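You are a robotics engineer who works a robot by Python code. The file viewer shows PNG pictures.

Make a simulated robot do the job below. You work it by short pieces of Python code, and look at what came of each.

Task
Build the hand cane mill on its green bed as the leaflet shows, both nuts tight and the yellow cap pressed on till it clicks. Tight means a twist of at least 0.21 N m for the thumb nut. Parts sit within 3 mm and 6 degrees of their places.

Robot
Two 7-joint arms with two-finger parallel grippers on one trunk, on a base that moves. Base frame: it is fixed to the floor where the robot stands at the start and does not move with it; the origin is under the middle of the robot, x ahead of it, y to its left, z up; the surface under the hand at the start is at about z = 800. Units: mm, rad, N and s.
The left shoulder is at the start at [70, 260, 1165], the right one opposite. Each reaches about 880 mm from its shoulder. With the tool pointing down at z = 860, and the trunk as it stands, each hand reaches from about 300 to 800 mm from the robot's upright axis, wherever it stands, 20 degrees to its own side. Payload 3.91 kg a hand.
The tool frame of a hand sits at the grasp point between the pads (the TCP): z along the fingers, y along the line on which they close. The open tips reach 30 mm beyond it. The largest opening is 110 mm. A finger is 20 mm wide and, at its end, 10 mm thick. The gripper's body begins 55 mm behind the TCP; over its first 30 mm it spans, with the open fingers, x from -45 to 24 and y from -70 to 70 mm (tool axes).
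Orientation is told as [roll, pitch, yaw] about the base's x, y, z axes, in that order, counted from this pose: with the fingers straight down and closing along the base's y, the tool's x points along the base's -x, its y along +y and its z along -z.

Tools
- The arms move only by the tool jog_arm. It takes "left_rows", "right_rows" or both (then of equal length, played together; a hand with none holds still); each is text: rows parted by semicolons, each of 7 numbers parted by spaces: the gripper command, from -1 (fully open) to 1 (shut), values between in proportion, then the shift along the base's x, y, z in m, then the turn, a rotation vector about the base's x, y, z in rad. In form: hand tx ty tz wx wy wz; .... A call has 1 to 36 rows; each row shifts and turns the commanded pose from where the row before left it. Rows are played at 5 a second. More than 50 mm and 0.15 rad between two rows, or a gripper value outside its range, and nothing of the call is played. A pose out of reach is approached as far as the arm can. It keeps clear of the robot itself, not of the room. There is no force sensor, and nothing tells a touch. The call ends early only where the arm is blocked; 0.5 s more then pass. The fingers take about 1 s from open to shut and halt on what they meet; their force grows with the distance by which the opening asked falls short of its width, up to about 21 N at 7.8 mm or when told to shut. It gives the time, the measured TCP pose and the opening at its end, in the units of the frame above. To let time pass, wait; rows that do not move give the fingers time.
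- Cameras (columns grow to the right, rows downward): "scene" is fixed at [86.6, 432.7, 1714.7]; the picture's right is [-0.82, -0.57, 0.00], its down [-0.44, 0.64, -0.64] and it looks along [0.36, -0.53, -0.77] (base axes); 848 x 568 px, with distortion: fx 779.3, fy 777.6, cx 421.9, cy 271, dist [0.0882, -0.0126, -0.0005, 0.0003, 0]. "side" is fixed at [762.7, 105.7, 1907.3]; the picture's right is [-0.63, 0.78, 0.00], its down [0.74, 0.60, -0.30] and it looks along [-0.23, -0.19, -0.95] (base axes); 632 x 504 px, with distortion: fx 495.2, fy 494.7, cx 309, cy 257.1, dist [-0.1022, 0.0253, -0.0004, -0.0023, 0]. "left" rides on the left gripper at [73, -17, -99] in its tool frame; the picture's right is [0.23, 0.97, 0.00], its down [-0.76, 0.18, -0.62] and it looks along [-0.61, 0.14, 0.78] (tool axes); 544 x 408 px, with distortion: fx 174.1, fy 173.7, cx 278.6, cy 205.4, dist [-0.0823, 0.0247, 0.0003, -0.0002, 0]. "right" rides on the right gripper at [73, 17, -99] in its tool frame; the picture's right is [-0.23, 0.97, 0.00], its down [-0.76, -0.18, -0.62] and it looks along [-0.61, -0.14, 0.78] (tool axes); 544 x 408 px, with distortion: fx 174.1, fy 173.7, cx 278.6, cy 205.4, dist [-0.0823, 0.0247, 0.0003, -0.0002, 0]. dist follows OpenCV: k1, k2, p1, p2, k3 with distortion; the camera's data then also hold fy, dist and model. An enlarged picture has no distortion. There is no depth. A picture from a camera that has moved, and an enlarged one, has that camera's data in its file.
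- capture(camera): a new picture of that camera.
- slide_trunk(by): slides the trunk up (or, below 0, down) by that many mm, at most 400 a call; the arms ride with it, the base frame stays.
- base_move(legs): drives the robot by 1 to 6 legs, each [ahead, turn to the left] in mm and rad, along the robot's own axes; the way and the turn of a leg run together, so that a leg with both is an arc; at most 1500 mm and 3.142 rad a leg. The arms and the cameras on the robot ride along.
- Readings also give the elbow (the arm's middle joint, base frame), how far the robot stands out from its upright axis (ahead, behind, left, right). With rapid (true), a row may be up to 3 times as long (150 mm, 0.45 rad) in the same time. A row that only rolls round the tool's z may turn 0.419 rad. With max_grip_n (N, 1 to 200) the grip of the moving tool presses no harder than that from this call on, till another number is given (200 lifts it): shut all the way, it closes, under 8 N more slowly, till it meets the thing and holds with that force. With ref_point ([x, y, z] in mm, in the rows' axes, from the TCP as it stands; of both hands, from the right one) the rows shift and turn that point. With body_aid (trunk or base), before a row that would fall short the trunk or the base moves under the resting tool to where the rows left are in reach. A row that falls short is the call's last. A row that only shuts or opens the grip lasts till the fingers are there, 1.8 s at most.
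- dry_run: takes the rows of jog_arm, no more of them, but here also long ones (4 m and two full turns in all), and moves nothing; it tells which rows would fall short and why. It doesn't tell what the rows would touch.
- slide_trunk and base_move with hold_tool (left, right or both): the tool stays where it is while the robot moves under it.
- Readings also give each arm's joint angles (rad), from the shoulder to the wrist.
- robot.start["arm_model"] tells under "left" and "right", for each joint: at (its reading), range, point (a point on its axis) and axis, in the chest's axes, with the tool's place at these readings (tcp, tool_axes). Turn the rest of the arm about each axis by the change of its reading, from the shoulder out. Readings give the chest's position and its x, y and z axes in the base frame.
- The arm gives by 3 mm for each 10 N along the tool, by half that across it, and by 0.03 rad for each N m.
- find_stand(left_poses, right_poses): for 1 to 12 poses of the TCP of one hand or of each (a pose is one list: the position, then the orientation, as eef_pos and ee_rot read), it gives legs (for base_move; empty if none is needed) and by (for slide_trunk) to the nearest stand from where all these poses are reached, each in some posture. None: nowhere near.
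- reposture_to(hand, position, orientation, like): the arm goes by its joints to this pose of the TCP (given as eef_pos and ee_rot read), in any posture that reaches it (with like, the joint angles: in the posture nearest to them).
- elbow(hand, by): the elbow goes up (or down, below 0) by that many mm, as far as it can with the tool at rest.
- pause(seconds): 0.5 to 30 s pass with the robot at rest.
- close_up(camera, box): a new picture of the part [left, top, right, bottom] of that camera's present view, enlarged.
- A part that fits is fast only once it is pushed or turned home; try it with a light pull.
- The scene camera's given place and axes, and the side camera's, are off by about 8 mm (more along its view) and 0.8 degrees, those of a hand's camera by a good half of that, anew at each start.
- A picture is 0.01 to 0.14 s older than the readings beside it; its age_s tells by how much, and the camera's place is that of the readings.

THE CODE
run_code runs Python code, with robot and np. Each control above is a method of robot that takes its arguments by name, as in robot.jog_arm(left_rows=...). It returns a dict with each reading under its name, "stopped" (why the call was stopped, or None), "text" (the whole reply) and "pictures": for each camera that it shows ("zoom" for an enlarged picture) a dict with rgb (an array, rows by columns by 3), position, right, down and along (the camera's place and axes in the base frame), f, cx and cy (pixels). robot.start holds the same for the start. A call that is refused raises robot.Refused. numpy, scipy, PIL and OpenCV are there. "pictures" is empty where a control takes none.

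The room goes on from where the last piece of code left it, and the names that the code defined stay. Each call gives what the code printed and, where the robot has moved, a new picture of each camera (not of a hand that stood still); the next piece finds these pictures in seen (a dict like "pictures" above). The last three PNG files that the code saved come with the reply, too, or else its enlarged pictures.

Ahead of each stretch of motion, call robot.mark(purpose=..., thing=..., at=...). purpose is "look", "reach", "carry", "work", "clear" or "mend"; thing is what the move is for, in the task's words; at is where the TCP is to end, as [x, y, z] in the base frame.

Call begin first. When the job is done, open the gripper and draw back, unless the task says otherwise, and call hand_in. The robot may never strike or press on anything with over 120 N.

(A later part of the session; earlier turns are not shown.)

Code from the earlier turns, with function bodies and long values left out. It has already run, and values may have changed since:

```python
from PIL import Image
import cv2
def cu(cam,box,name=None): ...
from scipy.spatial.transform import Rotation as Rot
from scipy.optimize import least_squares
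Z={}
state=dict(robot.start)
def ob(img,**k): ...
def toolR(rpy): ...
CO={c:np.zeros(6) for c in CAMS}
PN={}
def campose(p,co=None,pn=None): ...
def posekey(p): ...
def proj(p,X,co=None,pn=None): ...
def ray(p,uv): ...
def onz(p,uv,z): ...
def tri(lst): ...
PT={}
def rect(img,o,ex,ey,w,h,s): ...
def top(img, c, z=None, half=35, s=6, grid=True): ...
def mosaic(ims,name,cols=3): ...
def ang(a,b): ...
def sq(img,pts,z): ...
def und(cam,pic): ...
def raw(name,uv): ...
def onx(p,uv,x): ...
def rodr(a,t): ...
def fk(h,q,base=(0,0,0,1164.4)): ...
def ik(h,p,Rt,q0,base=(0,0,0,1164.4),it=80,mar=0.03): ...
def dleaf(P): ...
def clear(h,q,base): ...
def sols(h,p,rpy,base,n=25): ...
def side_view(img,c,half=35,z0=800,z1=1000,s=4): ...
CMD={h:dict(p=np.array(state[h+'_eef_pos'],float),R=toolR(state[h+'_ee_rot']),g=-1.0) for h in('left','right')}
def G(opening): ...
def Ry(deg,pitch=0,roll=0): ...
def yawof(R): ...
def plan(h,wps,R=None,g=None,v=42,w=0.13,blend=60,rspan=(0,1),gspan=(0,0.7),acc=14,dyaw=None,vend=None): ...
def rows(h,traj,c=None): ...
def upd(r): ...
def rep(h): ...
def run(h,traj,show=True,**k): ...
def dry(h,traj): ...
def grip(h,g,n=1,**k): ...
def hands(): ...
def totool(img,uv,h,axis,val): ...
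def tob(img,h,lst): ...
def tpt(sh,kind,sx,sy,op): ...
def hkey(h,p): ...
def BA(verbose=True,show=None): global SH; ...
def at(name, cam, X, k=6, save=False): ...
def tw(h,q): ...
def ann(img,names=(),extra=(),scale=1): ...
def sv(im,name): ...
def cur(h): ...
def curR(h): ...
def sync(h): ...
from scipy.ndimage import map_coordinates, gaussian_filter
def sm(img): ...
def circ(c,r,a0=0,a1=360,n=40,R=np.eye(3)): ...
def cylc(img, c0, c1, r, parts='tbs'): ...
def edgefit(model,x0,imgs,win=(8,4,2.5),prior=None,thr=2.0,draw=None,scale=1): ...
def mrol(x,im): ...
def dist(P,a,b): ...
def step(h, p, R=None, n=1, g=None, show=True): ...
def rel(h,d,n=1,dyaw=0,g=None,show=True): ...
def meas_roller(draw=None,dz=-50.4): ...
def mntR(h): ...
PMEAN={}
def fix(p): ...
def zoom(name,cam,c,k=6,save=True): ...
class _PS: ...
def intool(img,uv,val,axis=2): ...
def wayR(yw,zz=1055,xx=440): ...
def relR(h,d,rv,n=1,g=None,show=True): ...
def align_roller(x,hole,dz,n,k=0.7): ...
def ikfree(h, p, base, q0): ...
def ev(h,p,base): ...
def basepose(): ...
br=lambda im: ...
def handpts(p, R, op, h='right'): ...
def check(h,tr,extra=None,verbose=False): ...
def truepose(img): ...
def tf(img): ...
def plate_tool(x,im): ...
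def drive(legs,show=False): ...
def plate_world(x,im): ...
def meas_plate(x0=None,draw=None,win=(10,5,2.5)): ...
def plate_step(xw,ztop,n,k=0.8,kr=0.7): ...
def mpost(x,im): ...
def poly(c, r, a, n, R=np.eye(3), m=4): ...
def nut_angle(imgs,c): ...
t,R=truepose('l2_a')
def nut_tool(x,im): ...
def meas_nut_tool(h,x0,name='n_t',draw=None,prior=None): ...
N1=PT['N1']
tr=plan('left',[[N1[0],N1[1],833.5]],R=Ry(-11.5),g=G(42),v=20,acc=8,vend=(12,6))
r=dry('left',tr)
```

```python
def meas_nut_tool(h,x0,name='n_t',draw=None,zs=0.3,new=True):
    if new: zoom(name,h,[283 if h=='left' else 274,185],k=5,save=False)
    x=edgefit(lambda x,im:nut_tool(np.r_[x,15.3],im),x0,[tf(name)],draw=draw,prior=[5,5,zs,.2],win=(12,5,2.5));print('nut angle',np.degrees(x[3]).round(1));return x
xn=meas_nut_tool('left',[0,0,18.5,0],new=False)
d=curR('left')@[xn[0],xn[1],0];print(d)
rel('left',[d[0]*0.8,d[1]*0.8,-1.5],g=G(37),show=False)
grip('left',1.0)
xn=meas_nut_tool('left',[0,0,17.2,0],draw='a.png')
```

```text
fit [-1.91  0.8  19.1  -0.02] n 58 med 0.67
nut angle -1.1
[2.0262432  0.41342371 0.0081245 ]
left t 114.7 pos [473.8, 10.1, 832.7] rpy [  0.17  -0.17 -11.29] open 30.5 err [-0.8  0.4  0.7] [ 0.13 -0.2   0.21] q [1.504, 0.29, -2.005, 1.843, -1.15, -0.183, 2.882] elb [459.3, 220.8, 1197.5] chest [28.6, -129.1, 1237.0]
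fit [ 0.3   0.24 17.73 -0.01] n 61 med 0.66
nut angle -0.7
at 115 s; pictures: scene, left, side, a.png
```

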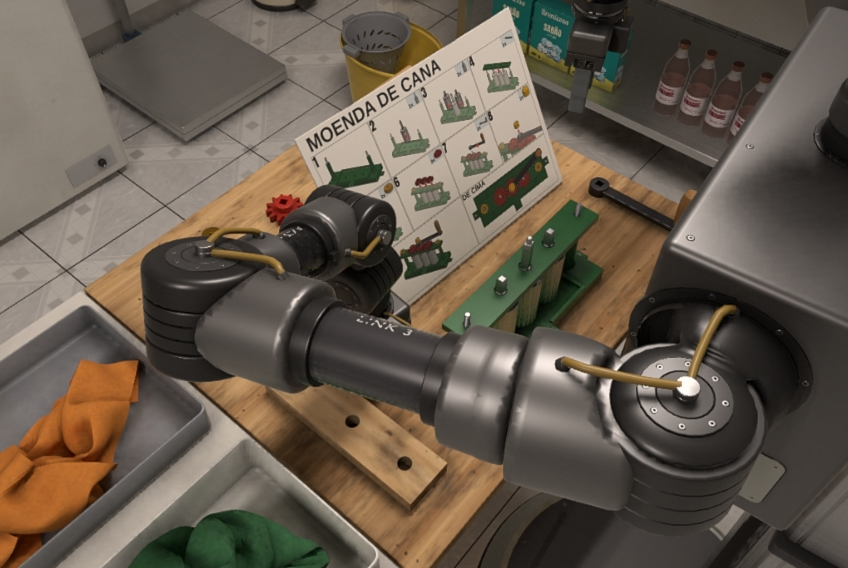

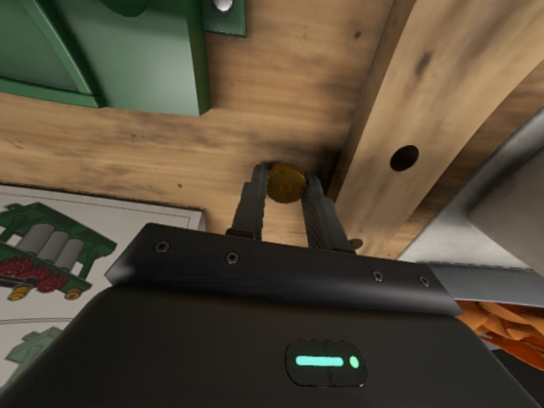

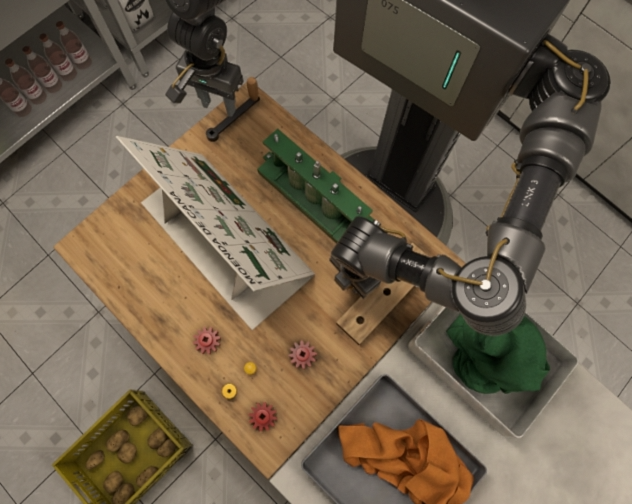

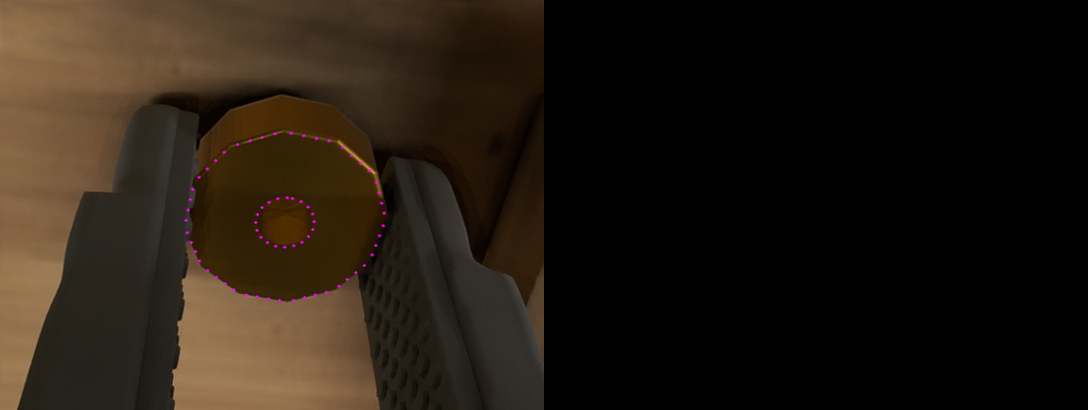

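```python
SL=PT['studL'];SR=PT['studR']
CMD['left']['p']=np.array([N1[0],N1[1],833.0])
for yw in (-22,-28,-34,-40):
    tr=plan('left',[[N1[0],N1[1],1015],[SL[0],SL[1],1020],[SL[0],SL[1],992]],R=Ry(yw),blend=[60,18],rspan=(0.15,0.8),v=36,acc=8,vend=(20,8))
    r=dry('left',tr)
    if 'every row' in r['text']:
        q=np.array(state['left_joint angles'])
        for g,p,R in tr:
            q2=ik('left',p,R,q,basepose(),mar=0.0);q=q if q2 is None else q2
        print(yw,q.round(2))
        if q[6]<2.93: break
robot.mark(purpose='carry',thing='near thumb nut',at=[SL[0],SL[1],978])
run('left',tr)
at('l3_a','left',tw('left',[0,0,35]),k=3.5,save=True);at('d_l3','side',SL+[0,0,10],save=True);at('r_l3','right',SL+[0,0,10],save=True)
```

```text
15 left hand would fall short: row 8, 9, 10, 11, 12 (row 8: joint 5, 7 at its end (1 is at the shoulder); short by 13.0 mm and 0.0 rad; another posture of the arm reaches the last pose; with body_aid the robot looks for a place from which the rows are in reach)
15 left hand would fall short: row 9, 10, 11, 12 (row 9: joint 5, 7 at its end (1 is at the shoulder); short by 16.0 mm and 0.017 rad; the last pose is in reach with the trunk moved by -50.0 mm; with body_aid the robot looks for a place from which the rows are in reach)
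15 left hand would fall short: row 10, 11, 12 (row 10: joint 5, 7 at its end (1 is at the shoulder); short by 9.0 mm and 0.0 rad; the last pose is in reach with the trunk moved by 150.0 mm; with body_aid the robot looks for a place from which the rows are in reach)
15 left hand would fall short: row 12 (row 12: joint 5, 7 at its end (1 is at the shoulder); short by 11.0 mm and 0.0 rad; the last pose is in reach with the trunk moved by 50.0 mm; with body_aid the robot looks for a place from which the rows are in reach)
left t 117.6 pos [379.8, -57.1, 1016.1] rpy [  0.17  -0.23 -39.88] open 30.5 err [ 9.7  4.8 24.1] [-0.02 -0.29  0.12] q [1.756, 0.138, -1.6, 2.295, -1.447, 0.129, 3.016] elb [467.4, 161.7, 1309.2] chest [28.9, -129.9, 1240.0]
at 118 s; pictures: scene, left, side, l3_a.png, d_l3.png, r_l3.png
```

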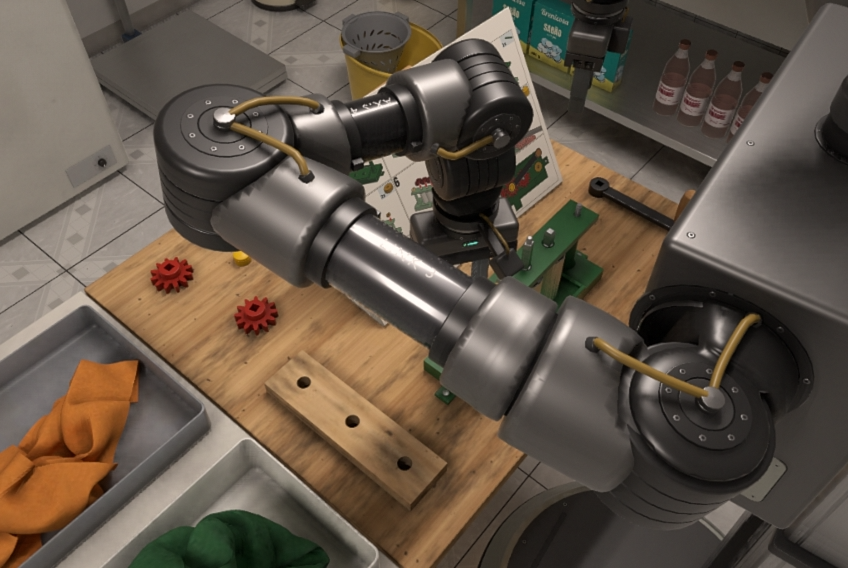

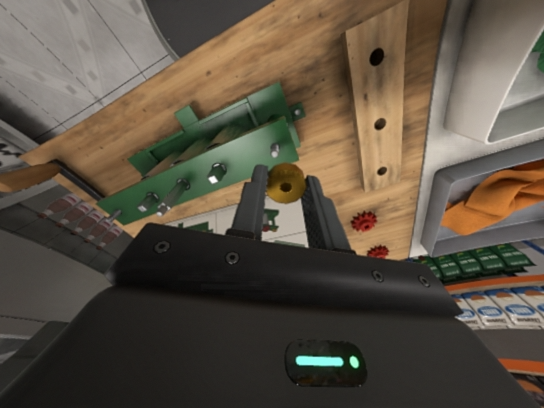

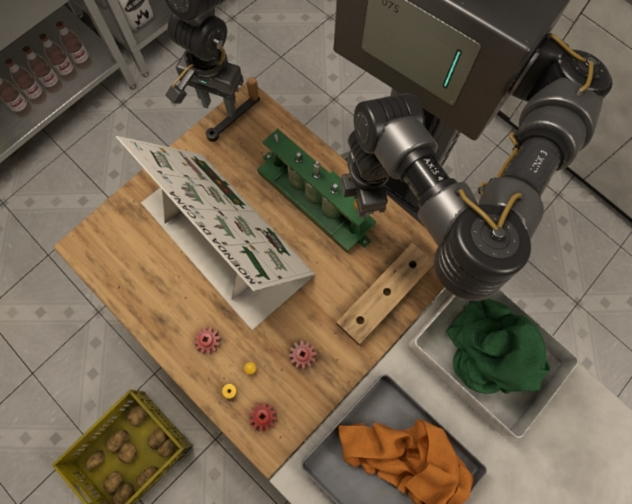

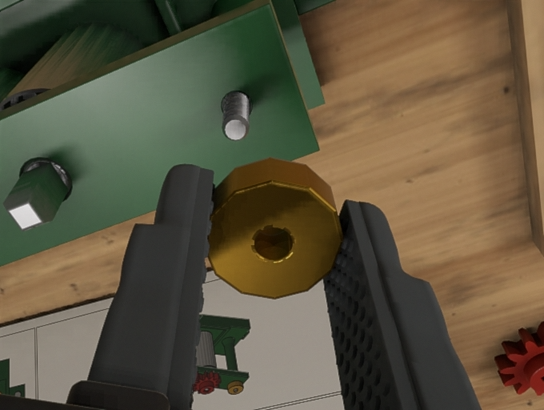

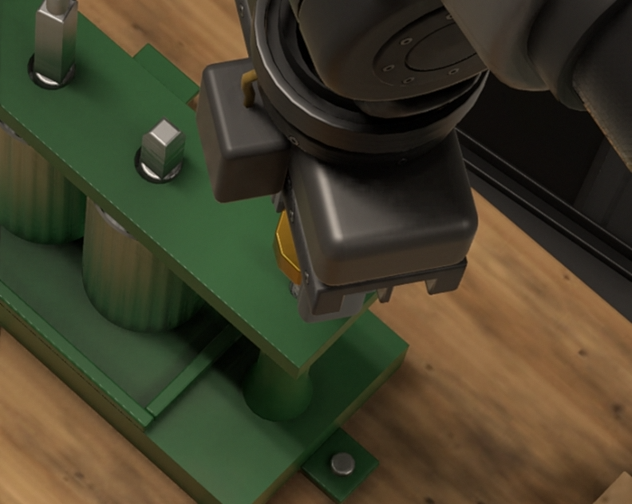

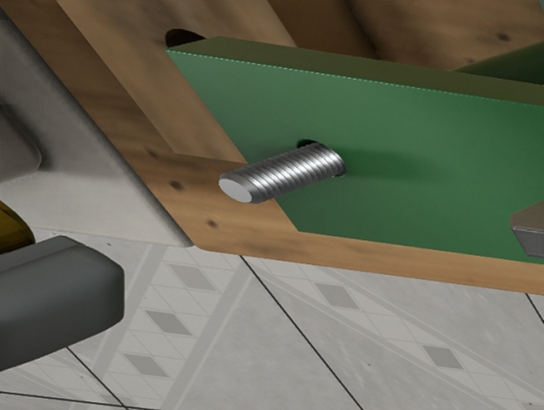

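```python
def run(h,traj,show=True,**k):
    for i in range(0,len(traj),36):
        t=traj[i:i+36]
        r=robot.jog_arm(**{h+'_rows':rows(h,t)},**k);upd(r)
        CMD[h].update(g=t[-1][0],p=t[-1][1].copy(),R=t[-1][2].copy())
        if r['stopped'] or 'short' in r['text']:
            print('STOPPED',r['stopped'],r['text']);rep(h);raise RuntimeError('stopped')
    if show: rep(h)
    return r
def ok(h,tr):
    r=dry(h,tr);return 'every row' in r['text']
ob('l3_a',studL=(235.7,129),tL=(21.5,217));ob('r_l3',studL=(235.5,190.5))
BA(verbose=False,show=['studL','tL']);print(CO['left'][:3].round(2),np.degrees(CO['left'][3:]).round(2))
t,R=truepose('l3_a');print(t,yawof(R));CMD['left']['p']=t;CMD['left']['R']=R
SL=PT['studL']
tr=plan('left',[[SL[0],SL[1],1005],[SL[0],SL[1],990]],R=Ry(-55),blend=6,rspan=(0,0.7),v=14,acc=6)
assert ok('left',tr)
run('left',tr)
at('l4_a','left',tw('left',[0,0,35]),k=3.5,save=True);at('d_l4','side',SL+[0,0,10],save=True);at('r_l4','right',SL+[0,0,10],save=True)
```

```text
studL [370.1 -61.8 947.8] [0.2 0.2 1. ]
tL [ 363.6 -132.   952.8] [0.2 0.3 1. ]
res r4_c studL [ 3.5 -1.1]
rms 0.5996994787992594
[-5.31 -0.96  3.66] [-0.04  0.08 -0.13]
[ 380.56483045  -57.04532348 1015.1749439 ] [  0.18616066  -0.22188104 -39.89543743]
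5 every row is in reach
left t 119.0 pos [368.5, -63.8, 991.7] rpy [  0.06   0.29 -55.29] open 30.5 err [-1.6 -2.   1.7] [ 0.27  0.12 -0.29] q [1.85, 0.079, -1.81, 2.302, -1.227, 0.073, 2.787] elb [458.7, 140.7, 1333.0] chest [29.0, -129.4, 1237.1]
at 119 s; pictures: scene, left, side, l4_a.png, d_l4.png, r_l4.png
```

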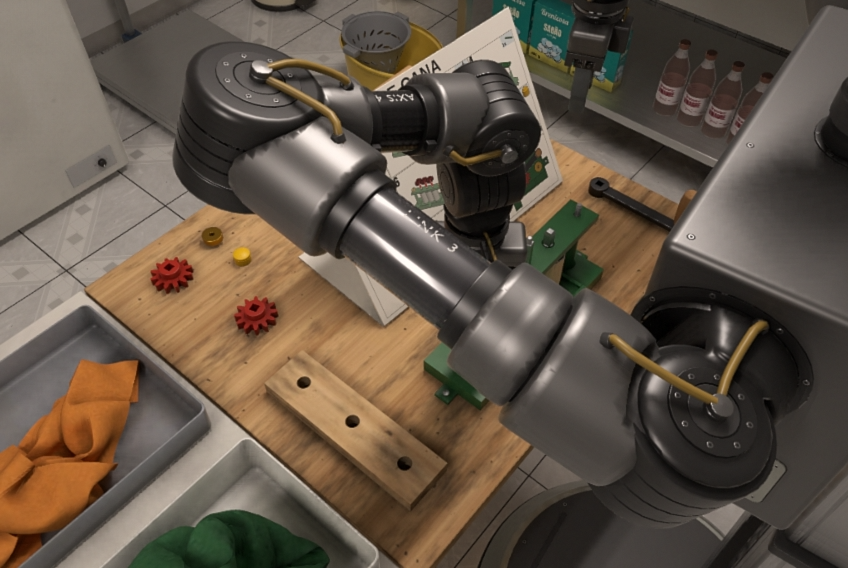

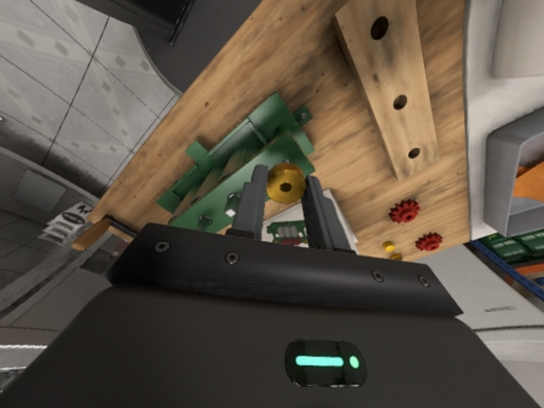

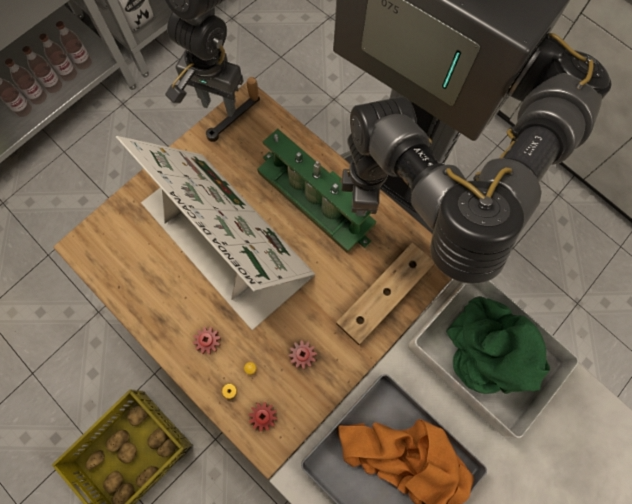

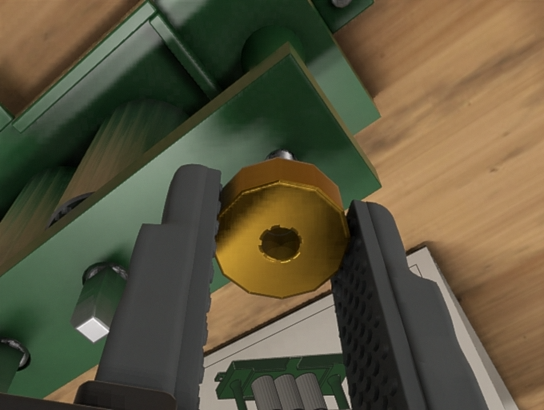

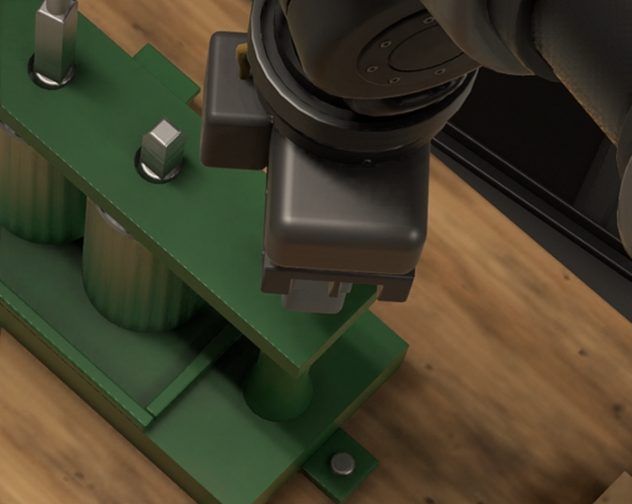

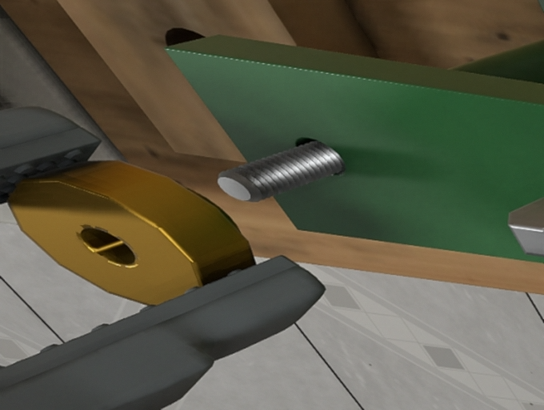

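```python
def isgreen(V): return (V[...,1]>V[...,0]*1.08)&(V[...,1]>V[...,2]*1.02)
def edgefit(model,x0,imgs,win=(8,4,2.5),prior=None,thr=2.0,draw=None,scale=1,valid=None,quiet=False,mean=None):
    x=np.array(x0,float);x00=x.copy() if mean is None else np.array(mean,float)
    for w in win:
        data=[]
        for im in imgs:
            S=sm(im)
            for ci,C in enumerate(model(x,im)):
                U=proj(im,C);T=np.gradient(U,axis=0);N=np.stack([T[:,1],-T[:,0]],-1);N/=np.linalg.norm(N,axis=1)[:,None]
                s=np.arange(-w-0.5,w+0.51,0.25);Q=U[:,None]+s[None,:,None]*N[:,None]
                V=np.stack([map_coordinates(S[...,k],[Q[...,1],Q[...,0]],order=1,mode='nearest') for k in range(3)],-1)
                g=np.linalg.norm(V[:,4:]-V[:,:-4],axis=-1)/3**.5;j=g.argmax(1);gm=g.max(1)
                cc,RR=campose(Z[im])
                ok=(gm>thr)&(j>0)&(j<g.shape[1]-1)&(U[:,0]>3)&(U[:,1]>3)&(U[:,0]<S.shape[1]-4)&(U[:,1]<S.shape[0]-4)&((C-cc)@RR[:,2]>10)
                E=U+s[2:-2][j][:,None]*N
                if valid is not None:
                    Va,Vb=[np.stack([map_coordinates(S[...,k],(E+t*N).T[::-1],order=1,mode='nearest') for k in range(3)],-1) for t in(-3,3)]
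                    ok&=valid(Va,Vb,ci)
                data.append((im,ci,ok,E,N))
        data=[d for d in data if d[2].any()]
        def f(x):
            M={im:model(x,im) for im in imgs}
            r=[np.sum((proj(im,M[im][ci])-E)*N,1)[ok] for im,ci,ok,E,N in data]
            r=np.concatenate(r);c=0.7 if w<5 else 2
            r=np.sign(r)*c*np.sqrt(np.log1p((r/c)**2))
            return r if prior is None else np.r_[r,(x-x00)/np.array(prior)]
        s=least_squares(f,x,x_scale='jac');x=s.x
    model(x,imgs[0])
    if draw:
        out=[]
        for im in imgs:
            I=cv2.resize(Z[im]['rgb'],None,fx=scale,fy=scale,interpolation=cv2.INTER_CUBIC);M=model(x,im)
            for d in data:
                if d[0]==im:
                    for u in ((proj(im,M[d[1]])+.5)*scale-.5)[d[2]]: cv2.circle(I,(int(u[0]*16),int(u[1]*16)),14,(255,0,255),-1,cv2.LINE_AA,4)
            out.append(I)
        mosaic(out,draw,min(2,len(out)))
    if not quiet: print('fit',x.round(2),'n',len(s.fun),'med',np.median(abs(s.fun)).round(2))
    return x
gv=lambda a,b,ci: isgreen(a)|isgreen(b)
def box_edges(im,c,yaw,hx,hy,t,n=30):
    cam,_=campose(Z[im]);R=rodr([0,0,1],yaw);q=(cam-c)@R;o=[]
    for s in(-1,1):
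        for z in([0,-t] if s*q[0]>hx+5 and t else [0]): o.append(np.array([c+R@[s*hx,u,z] for u in np.linspace(-hy+3,hy-3,2*n)]))
        for z in([0,-t] if s*q[1]>hy+5 and t else [0]): o.append(np.array([c+R@[u,s*hy,z] for u in np.linspace(-hx+3,hx-3,n//2)]))
    return o
at('d_pa','side',PT['hL']+[0,20,104]);at('d_pb','side',PT['hR']+[0,-20,104]);at('s_pb','scene',PT['hR']+[0,-30,104])
XPL=edgefit(lambda x,im:box_edges(im,np.array([x[0],x[1],x[2]]),x[3],x[4],x[5],12),[359.5,-186.4,927.7,np.radians(-5),24,145],['d_pa','d_pb','s_pb'],valid=gv,win=(5,3,2),prior=[2,2,.2,.02,.3,.3]);print(np.degrees(XPL[3]))
XBD=edgefit(lambda x,im:box_edges(im,np.array([x[0],x[1],x[2]]),x[3],x[4],x[5],0),[*PT['hM'],np.radians(-5.1),50,150],['s_bedL','s_bedR','d_bedL','d_bedR'],valid=gv,win=(4,2),prior=[.3,.3,.2,.002,.3,.3]);print(np.degrees(XBD[3]))
def mill(im): return box_edges(im,XPL[:3],XPL[3],XPL[4],XPL[5],12)+box_edges(im,XBD[:3],XBD[3],XBD[4],XBD[5],0)
def locate(imgs,draw=None,win=(10,5,2.5),quiet=False):
    key=posekey(Z[imgs[0]]);M={im:mill(im) for im in imgs}
    def model(x,im): PN[key]=np.array(x);return M[im]
    x=edgefit(model,PMEAN[key],imgs,valid=gv,prior=[.5,.5,.5,.001,.001,.001],draw=draw,win=win,quiet=True)
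    t,R=truepose(imgs[0])
    if not quiet: print('located',t.round(2),yawof(R).round(2),'corr',x[:3].round(2),np.degrees(x[3:]).round(2))
    return t,R
zoom('l4_b','left',[255,165],k=2.5,save=False)
t,R=locate(['l4_a','l4_b'],draw='a.png')
xn=meas_nut_tool('left',xn,zs=.1);print('nut top',t+R@xn[:3],'foot',t+R@(xn[:3]+[0,0,16]),'stud',SL)
at('r_l4b','right',PT['tL'],k=3);locate(['r_l4','r_l4b'],draw='b.png')
print('stud px',proj('r_l4',SL),'nut px',proj('r_l4',t+R@xn[:3]))
```

```text
fit [ 359.6  -186.47  927.84   -0.09   23.89  144.91] n 277 med 0.23
-5.066963433811072
fit [ 359.11 -186.26  824.02   -0.09   50.02  149.99] n 151 med 0.24
-5.01661831676534
located [368.47 -63.07 990.94] [  0.03   0.36 -55.32] corr [-0.03  0.73 -0.76] [ 0.04  0.07 -0.02]
fit [ 0.46  0.37 17.72 -0.03] n 49 med 0.35
nut angle -1.5
nut top [368.45207509 -62.38024957 973.22410273] foot [368.40124451 -62.29313032 957.22442065] stud [370.10399141 -61.78059288 947.78348091]
located [ 413.27 -399.18 1074.75] [   0.14    0.01 -162.83] corr [-0.73 -0.28 -0.05] [-0.04  0.04 -0.05]
stud px [234.84527634 188.20195932] nut px [115.1213782  240.53380496]
at 119 s; pictures: a.png, b.png
```

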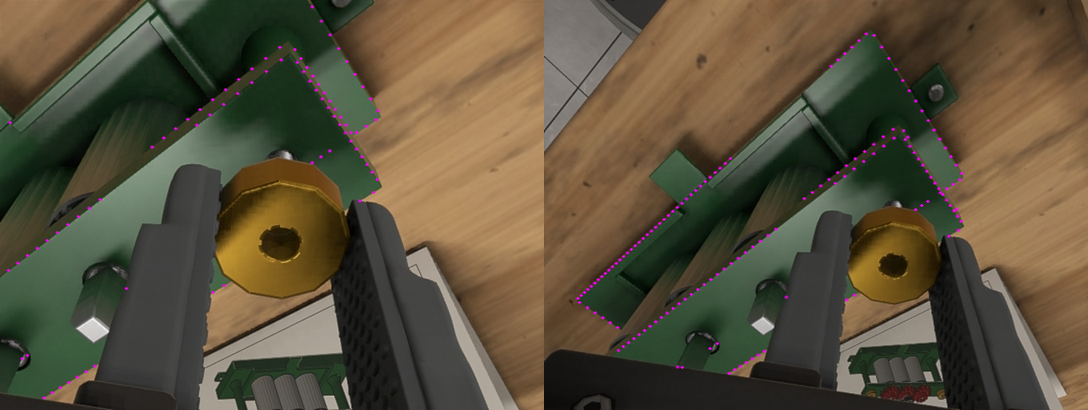

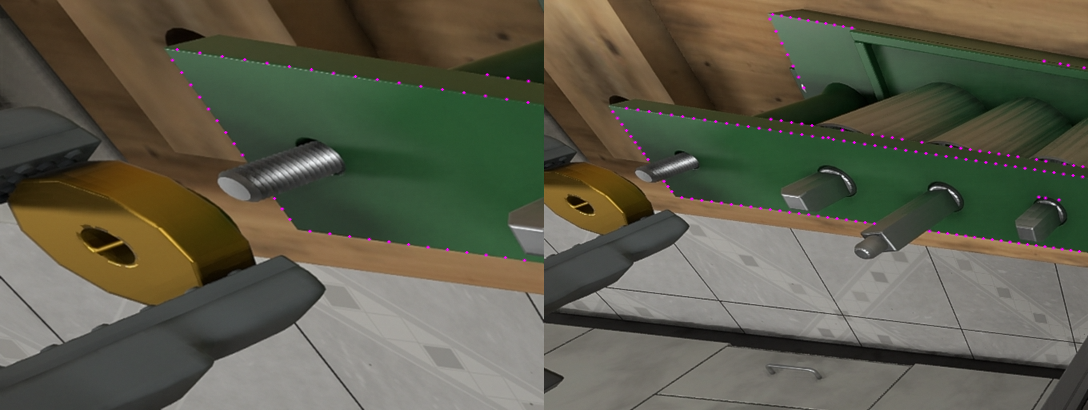

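```python
def nut_world(x,im): return poly(x[:3],15.3,x[3],12)+[circ(x[:3],4.6,0,350,20)]
isgold=lambda V:(V[...,0]>V[...,2]*1.5)&(V[...,1]>V[...,2]*1.3)
gold=lambda a,b,ci:isgold(a)|isgold(b)
c0=tri([('r_l4',(107,246)),('l4_a',proj('l4_a',t+R@xn[:3]))]);print(c0)
xw=edgefit(nut_world,[*c0,np.radians(-55.3+1)],['l4_a','r_l4'],valid=gold,win=(4,2.5),draw='a.png')
NT=(xw[:3]-t)@R;print('nut in tool',NT)
def nut_off(h,stud,show=True):
    zoom('nb',h,[260,165],k=2.5,save=False);zoom('nc',h,[283,150],k=4,save=False)
    t,R=locate(['nb','nc'],quiet=True);foot=t+R@(NT+[0,0,16]);e=stud[:2]-foot[:2]
    if show: print('foot',foot.round(2),'off',e.round(2),'rpy',yawof(R).round(2))
    return e,foot,R
foot=t+R@(NT+[0,0,16]);e=SL[:2]-foot[:2];print(foot,e)
rv=Rot.from_matrix(Ry(yawof(R)[2])@R.T).as_rotvec()*0.7
relR('left',[*(e*0.8),950.3-foot[2]],rv,3)
e,foot,R=nut_off('left',SL)
```

```text
[367.75077438 -61.80731104 974.66838285]
fit [367.55 -61.68 974.56  -0.98] n 108 med 0.65
nut in tool [ 1.56150492  0.01874987 16.39492989]
[367.49515847 -61.59425456 958.55557167] [ 2.60883294 -0.18633832]
left t 119.9 pos [370.4, -61.9, 983.5] rpy [ -0.11  -0.11 -55.18] open 30.5 err [-1.8  0.   1.8] [ 0.06  0.16 -0.18] q [1.831, 0.082, -1.822, 2.3, -1.227, 0.042, 2.78] elb [462.2, 141.8, 1326.0] chest [29.0, -129.3, 1237.0]
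foot [368.95 -61.31 950.77] off [ 1.15 -0.47] rpy [ -0.08  -0.12 -55.22]
at 120 s; pictures: scene, left, side, a.png
```

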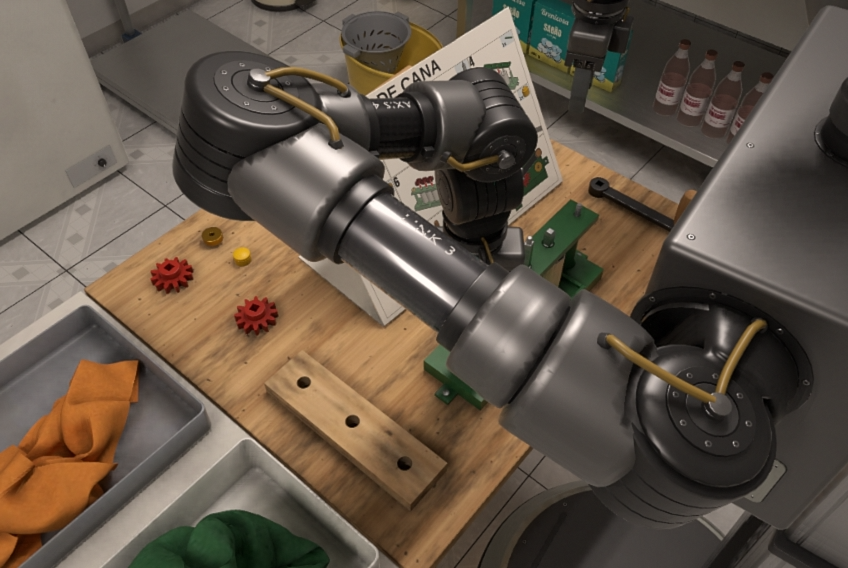

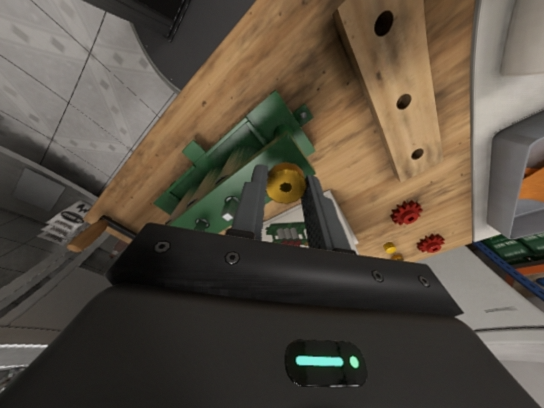

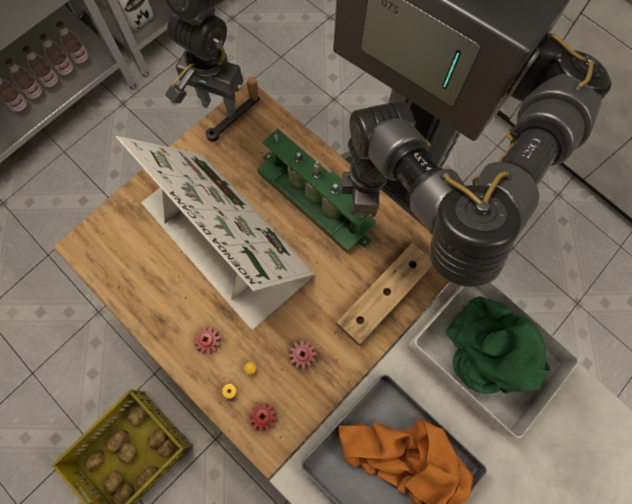

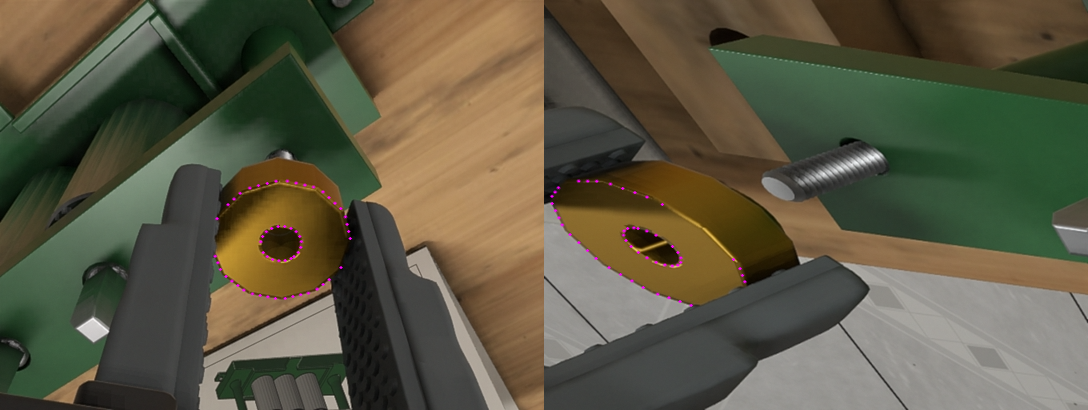

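```python
rel('left',[*(e*0.7),-1.8],n=1,show=False)
e,foot,R=nut_off('left',SL)
if np.linalg.norm(e)>0.7:
    rel('left',[*(e*0.6),-0.3],n=1,show=False);e,foot,R=nut_off('left',SL)
z0=foot[2]
rel('left',[*(e*0.6),-6],n=3)
e,foot,R=nut_off('left',SL);print('went',z0-foot[2])
at('r_l5','right',SL+[0,0,5],save=True);xn=meas_nut_tool('left',[1.5,0,16.4,0],zs=.01,draw='a.png')
```

```text
foot [370.77 -61.68 948.83] off [-0.67 -0.1 ] rpy [ -0.08  -0.19 -55.26]
left t 121.6 pos [371.9, -63.5, 975.5] rpy [ -0.11  -0.11 -55.29] open 30.5 err [-0.7 -1.2  1.6] [ 0.06  0.16 -0.29] q [1.813, 0.079, -1.834, 2.286, -1.229, 0.026, 2.766] elb [465.4, 138.4, 1320.3] chest [28.9, -129.3, 1237.0]
foot [370.83 -61.93 943.46] off [-0.72  0.15] rpy [ -0.06  -0.14 -55.26]
went 5.371163930465855
fit [ 1.54  0.28 16.4  -0.01] n 57 med 0.48
nut angle -0.6
at 122 s; pictures: scene, left, side, r_l5.png, a.png
```

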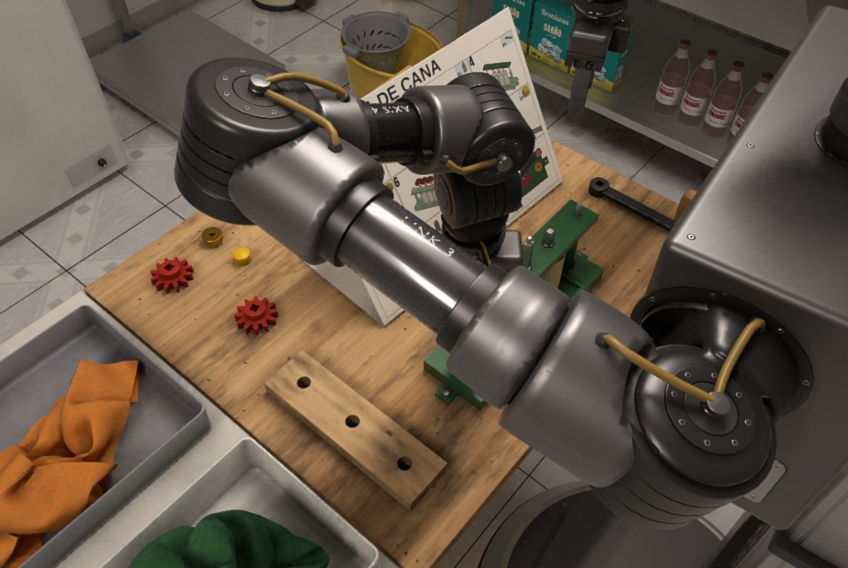

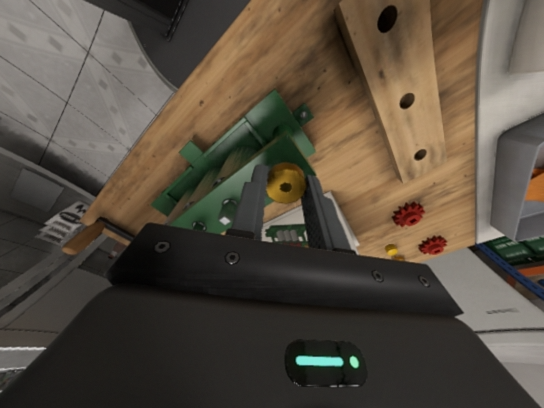

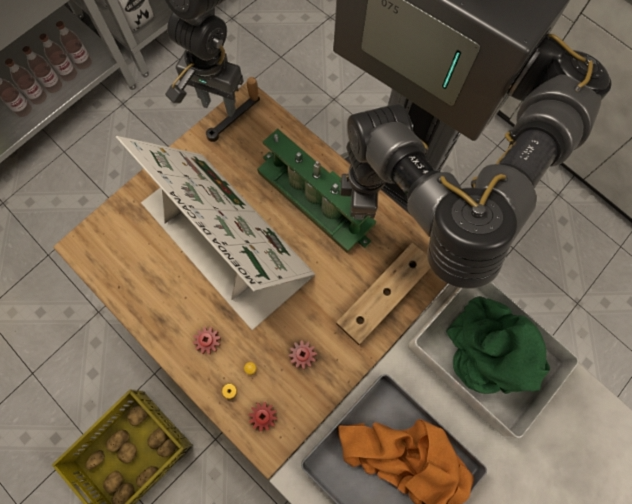

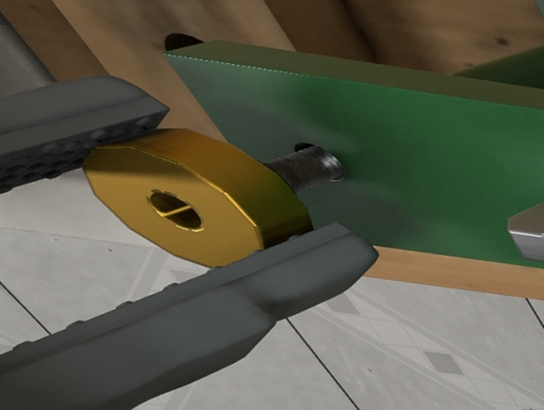

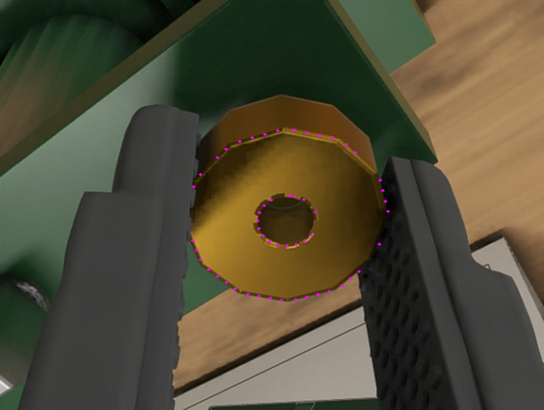

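```python
for k in range(4):
    z0=foot[2]
    rel('left',[*(e*0.5),-4],n=2,show=False)
    e,foot,R=nut_off('left',SL);print('went',round(z0-foot[2],2))
    if z0-foot[2]<2.6: break
rep('left')
at('r_l5','right',SL+[0,0,0],save=True);xn=meas_nut_tool('left',[1.5,0,16.4,0],zs=.01,draw='a.png')
```

```text
foot [369.69 -61.68 938.97] off [ 0.42 -0.1 ] rpy [ -0.09  -0.09 -55.28]
went 4.48
foot [370.69 -61.96 934.59] off [-0.58  0.18] rpy [ -0.05  -0.14 -55.25]
went 4.39
foot [370.24 -61.81 932.84] off [-0.14  0.03] rpy [ -0.05  -0.23 -55.16]
went 1.75
left t 124.1 pos [371.7, -62.3, 965.3] rpy [ -0.11  -0.23 -55.18] open 29.7 err [-0.5 -0.1  3.4] [-0.03  0.09 -0.18] q [1.799, 0.072, -1.862, 2.279, -1.213, -0.003, 2.763] elb [467.2, 134.1, 1314.3] chest [27.9, -129.7, 1236.1]
fit [ 1.58  0.21 16.4  -0.01] n 60 med 0.62
nut angle -0.5
at 124 s; pictures: scene, left, side, r_l5.png, a.png
```

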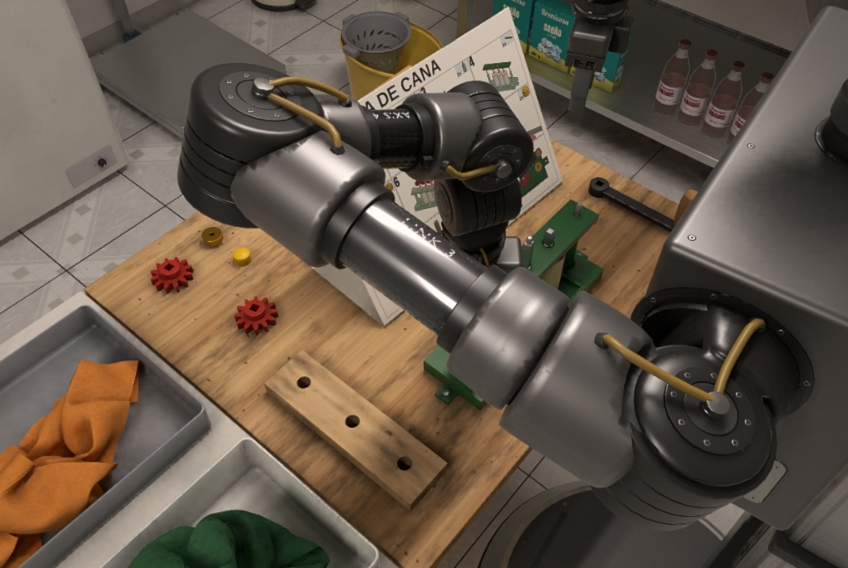

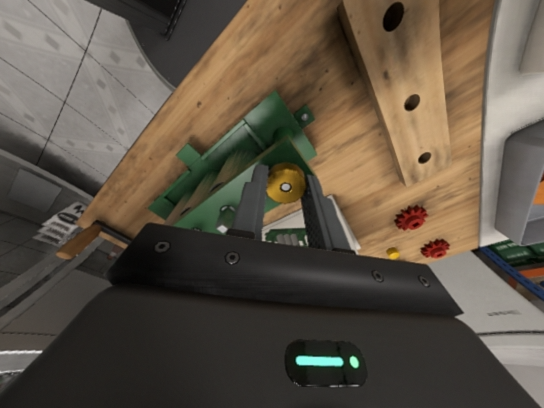

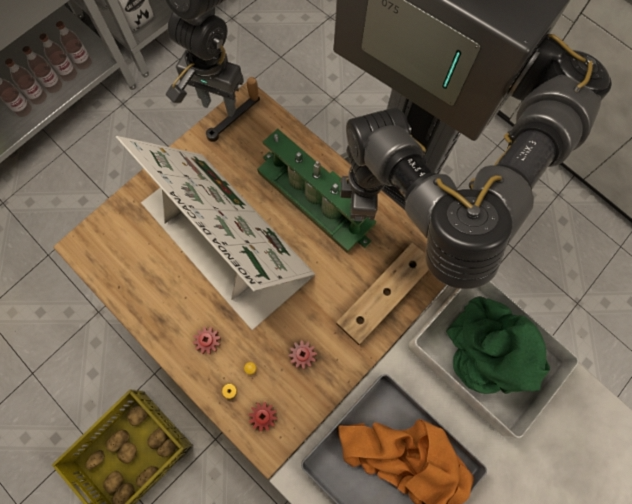

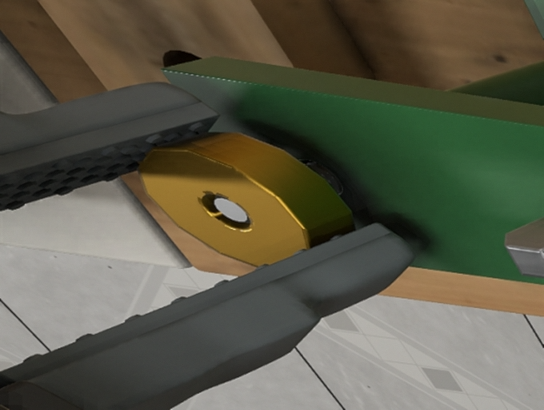

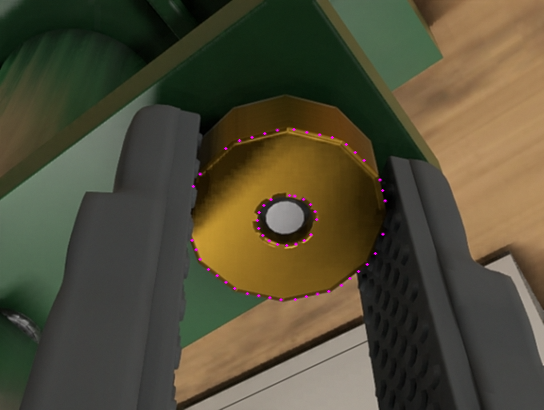

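```python
def screw(h,deg,dz,off=None,shift=(0,0),w=0.145,g=None):
    c=CMD[h];off=NT if off is None else off
    o=c['R']@np.array([off[0],off[1],0]);ax=c['p']+o;n=int(np.ceil(abs(np.radians(deg))/w));tr=[]
    for k in range(1,n+1):
        Rz=rodr([0,0,1],np.radians(deg)*k/n)
        tr.append((c['g'] if g is None else g,ax-Rz@o+np.array([shift[0],shift[1],dz])*k/n,Rz@c['R']))
    return tr
robot.mark(purpose='work',thing='near thumb nut',at=[SL[0],SL[1],960.3])
assert ok('left',screw('left',-320,-4))
run('left',screw('left',-120,-0.8))
e,foot,R=nut_off('left',SL)
at('r_l5','right',SL+[0,0,0],save=True);xn=meas_nut_tool('left',[1.5,0,16.4,0],zs=.01,draw='a.png')
```

```text
36 every row is in reach
left t 127.5 pos [368.2, -62.2, 965.6] rpy [   0.17    0.   -175.21] open 29.0 err [-1.5 -1.2  4.5] [-0.17 -0.27 -0.21] q [1.791, 0.066, -1.876, 2.286, -1.208, -0.021, 0.675] elb [466.2, 134.7, 1313.7] chest [28.2, -129.2, 1241.2]
foot [370.3  -61.89 933.3 ] off [-0.2   0.11] rpy [   0.1     0.12 -175.13]
fit [ 1.41  0.08 16.4   0.13] n 57 med 0.4
nut angle 7.6
at 127 s; pictures: scene, left, side, r_l5.png, a.png
```

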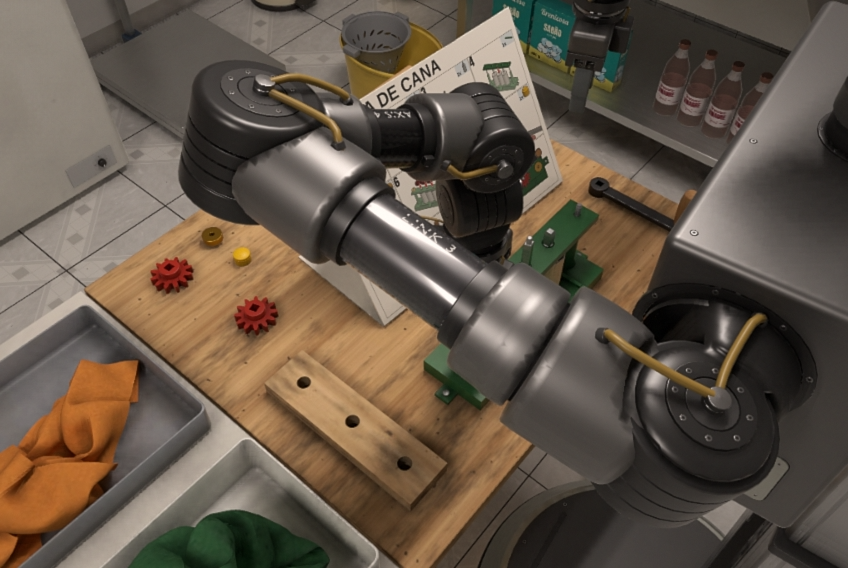

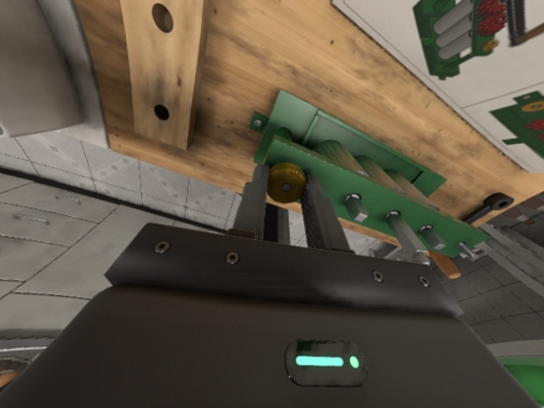

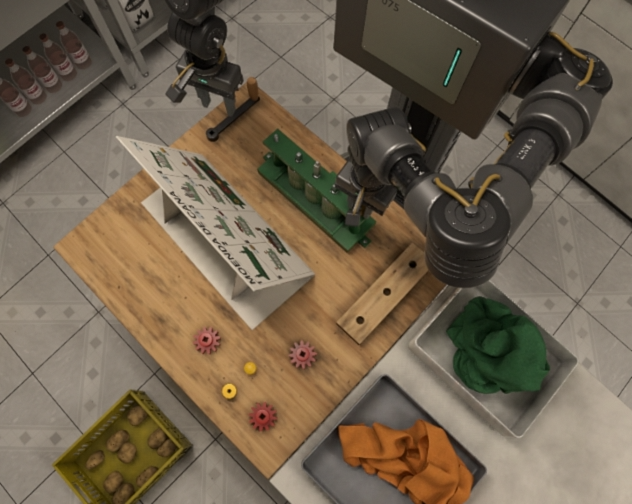

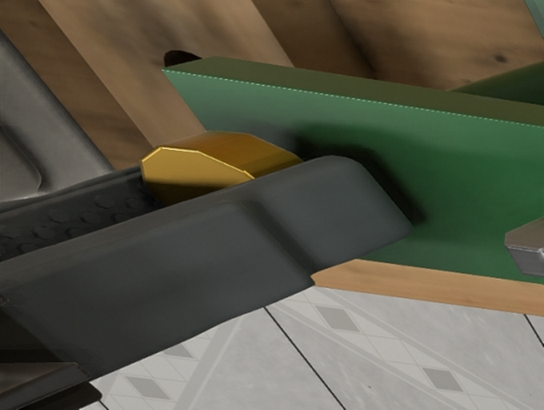

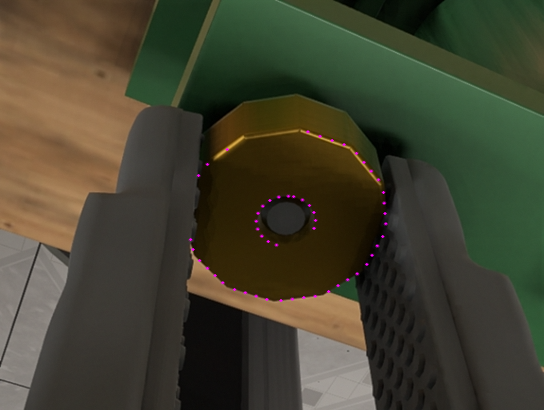

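```python
def enh(im,g=0.5,lo=1,hi=99.5):
    a=im.astype(float);l,h=np.percentile(a,[lo,hi]);return (255*np.clip((a-l)/(h-l),0,1)**g).astype(np.uint8)
import glob
fs=sorted(glob.glob('*_zoom.png'),key=lambda s:int(s.split('_')[0]));print(fs[-14:])
acc=np.mean([zoom('n6','left',[286,187],k=6,save=False)['rgb'].astype(float) for _ in range(3)],0)
sv(cv2.resize(enh(acc[60:350,130:420]),None,fx=3,fy=3,interpolation=cv2.INTER_CUBIC),'a.png')
mosaic([np.array(Image.open(f))[:410,:544,:3] for f in fs[-9:]],'b.png',3)
```

```text
[]
Traceback (most recent call last):
  File "code81", line 8, in <module>
    mosaic([np.array(Image.open(f))[:410,:544,:3] for f in fs[-9:]],'b.png',3)
    ~~~~~~^^^^^^^^^^^^^^^^^^^^^^^^^^^^^^^^^^^^^^^^^^^^^^^^^^^^^^^^^^^^^^^^^^^^
  File "code15", line 16, in mosaic
    h=max(i.shape[0] for i in ims);w=max(i.shape[1] for i in ims)
ValueError: max() iterable argument is empty
at 127 s; pictures: a.png
```

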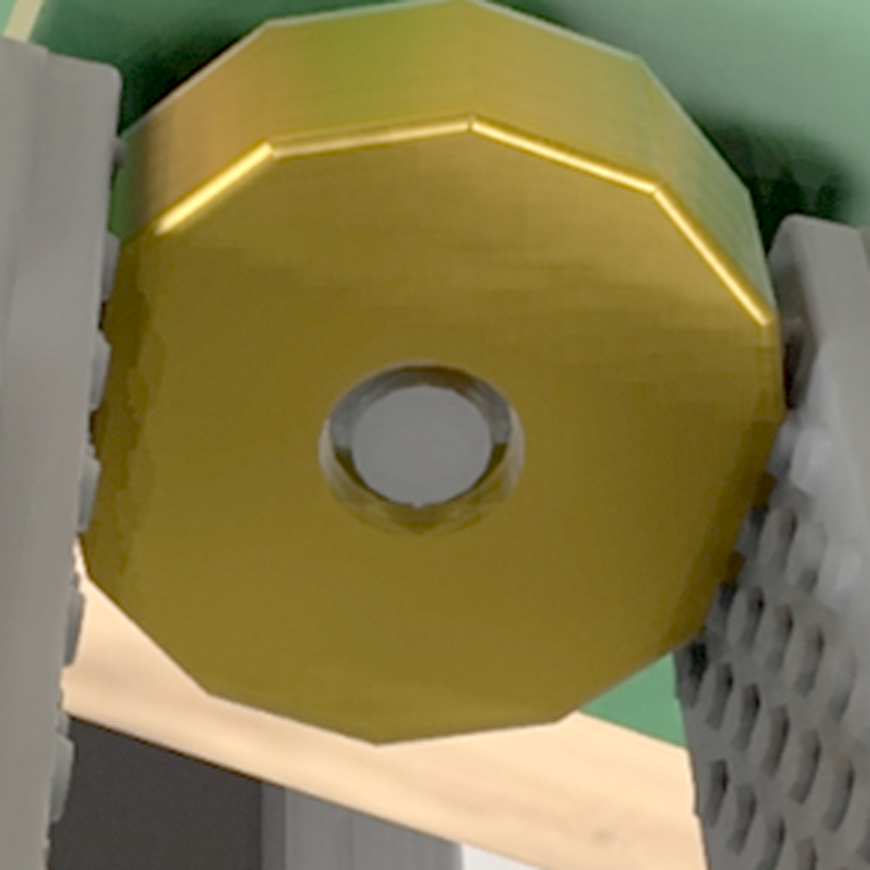

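```python
LOG=[]
def nut_state(tag=None):
    global xn
    zoom('n_t','left',[286,187],k=6,save=False);im=tf('n_t')
    S=sm(im);best=[]
    for a in np.radians(np.arange(-15,15,1.)):
        A=np.concatenate(poly(xn[:3],14.8,a,12,m=7));B=np.concatenate(poly(xn[:3],15.8,a,12,m=7))
        va,vb=[np.stack([map_coordinates(S[...,k],proj(im,X).T[::-1],order=1) for k in range(3)],-1) for X in(A,B)]
        best.append(np.linalg.norm(va-vb,axis=1).mean())
    a=np.radians(np.argmax(best)-15.)
    xn=edgefit(lambda x,im:poly(x[:3],15.3,x[3],12,m=6),[*xn[:3],a],[im],prior=[2,2,.01,.1],win=(5,2.5),quiet=True,valid=gold)
    st=intool('n_t',proj(im,xn[:3]),xn[2])
    LOG.append(Z['n_t']['rgb'][40:370,110:440].copy())
    print('yaw',round(np.degrees(state['left_ee_rot'][2]),1),'z',state['left_eef_pos'][2],'cmd z',CMD['left']['p'][2].round(1),'open',state['left_opening'],'nut',xn[:3].round(2),'angle',np.degrees(xn[3]).round(1),'J7',state['left_joint angles'][6])
nut_state()
for k in range(3):
    run('left',screw('left',-16,0.1 if k==0 else 0),show=False);nut_state()
mosaic([enh(i) for i in LOG],'a.png',4)
```

```text
yaw -175.2 z 965.6 cmd z 961.1 open 29.0 nut [ 1.42  0.04 16.4 ] angle 8.2 J7 0.675
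yaw 168.9 z 965.6 cmd z 961.2 open 29.0 nut [ 1.46  0.02 16.4 ] angle 7.8 J7 0.396
yaw 152.7 z 965.4 cmd z 961.2 open 29.0 nut [ 1.45  0.05 16.4 ] angle 8.2 J7 0.119
yaw 136.9 z 965.4 cmd z 961.2 open 29.0 nut [ 1.41  0.07 16.4 ] angle 8.1 J7 -0.166
at 130 s; pictures: scene, left, side, a.png
```

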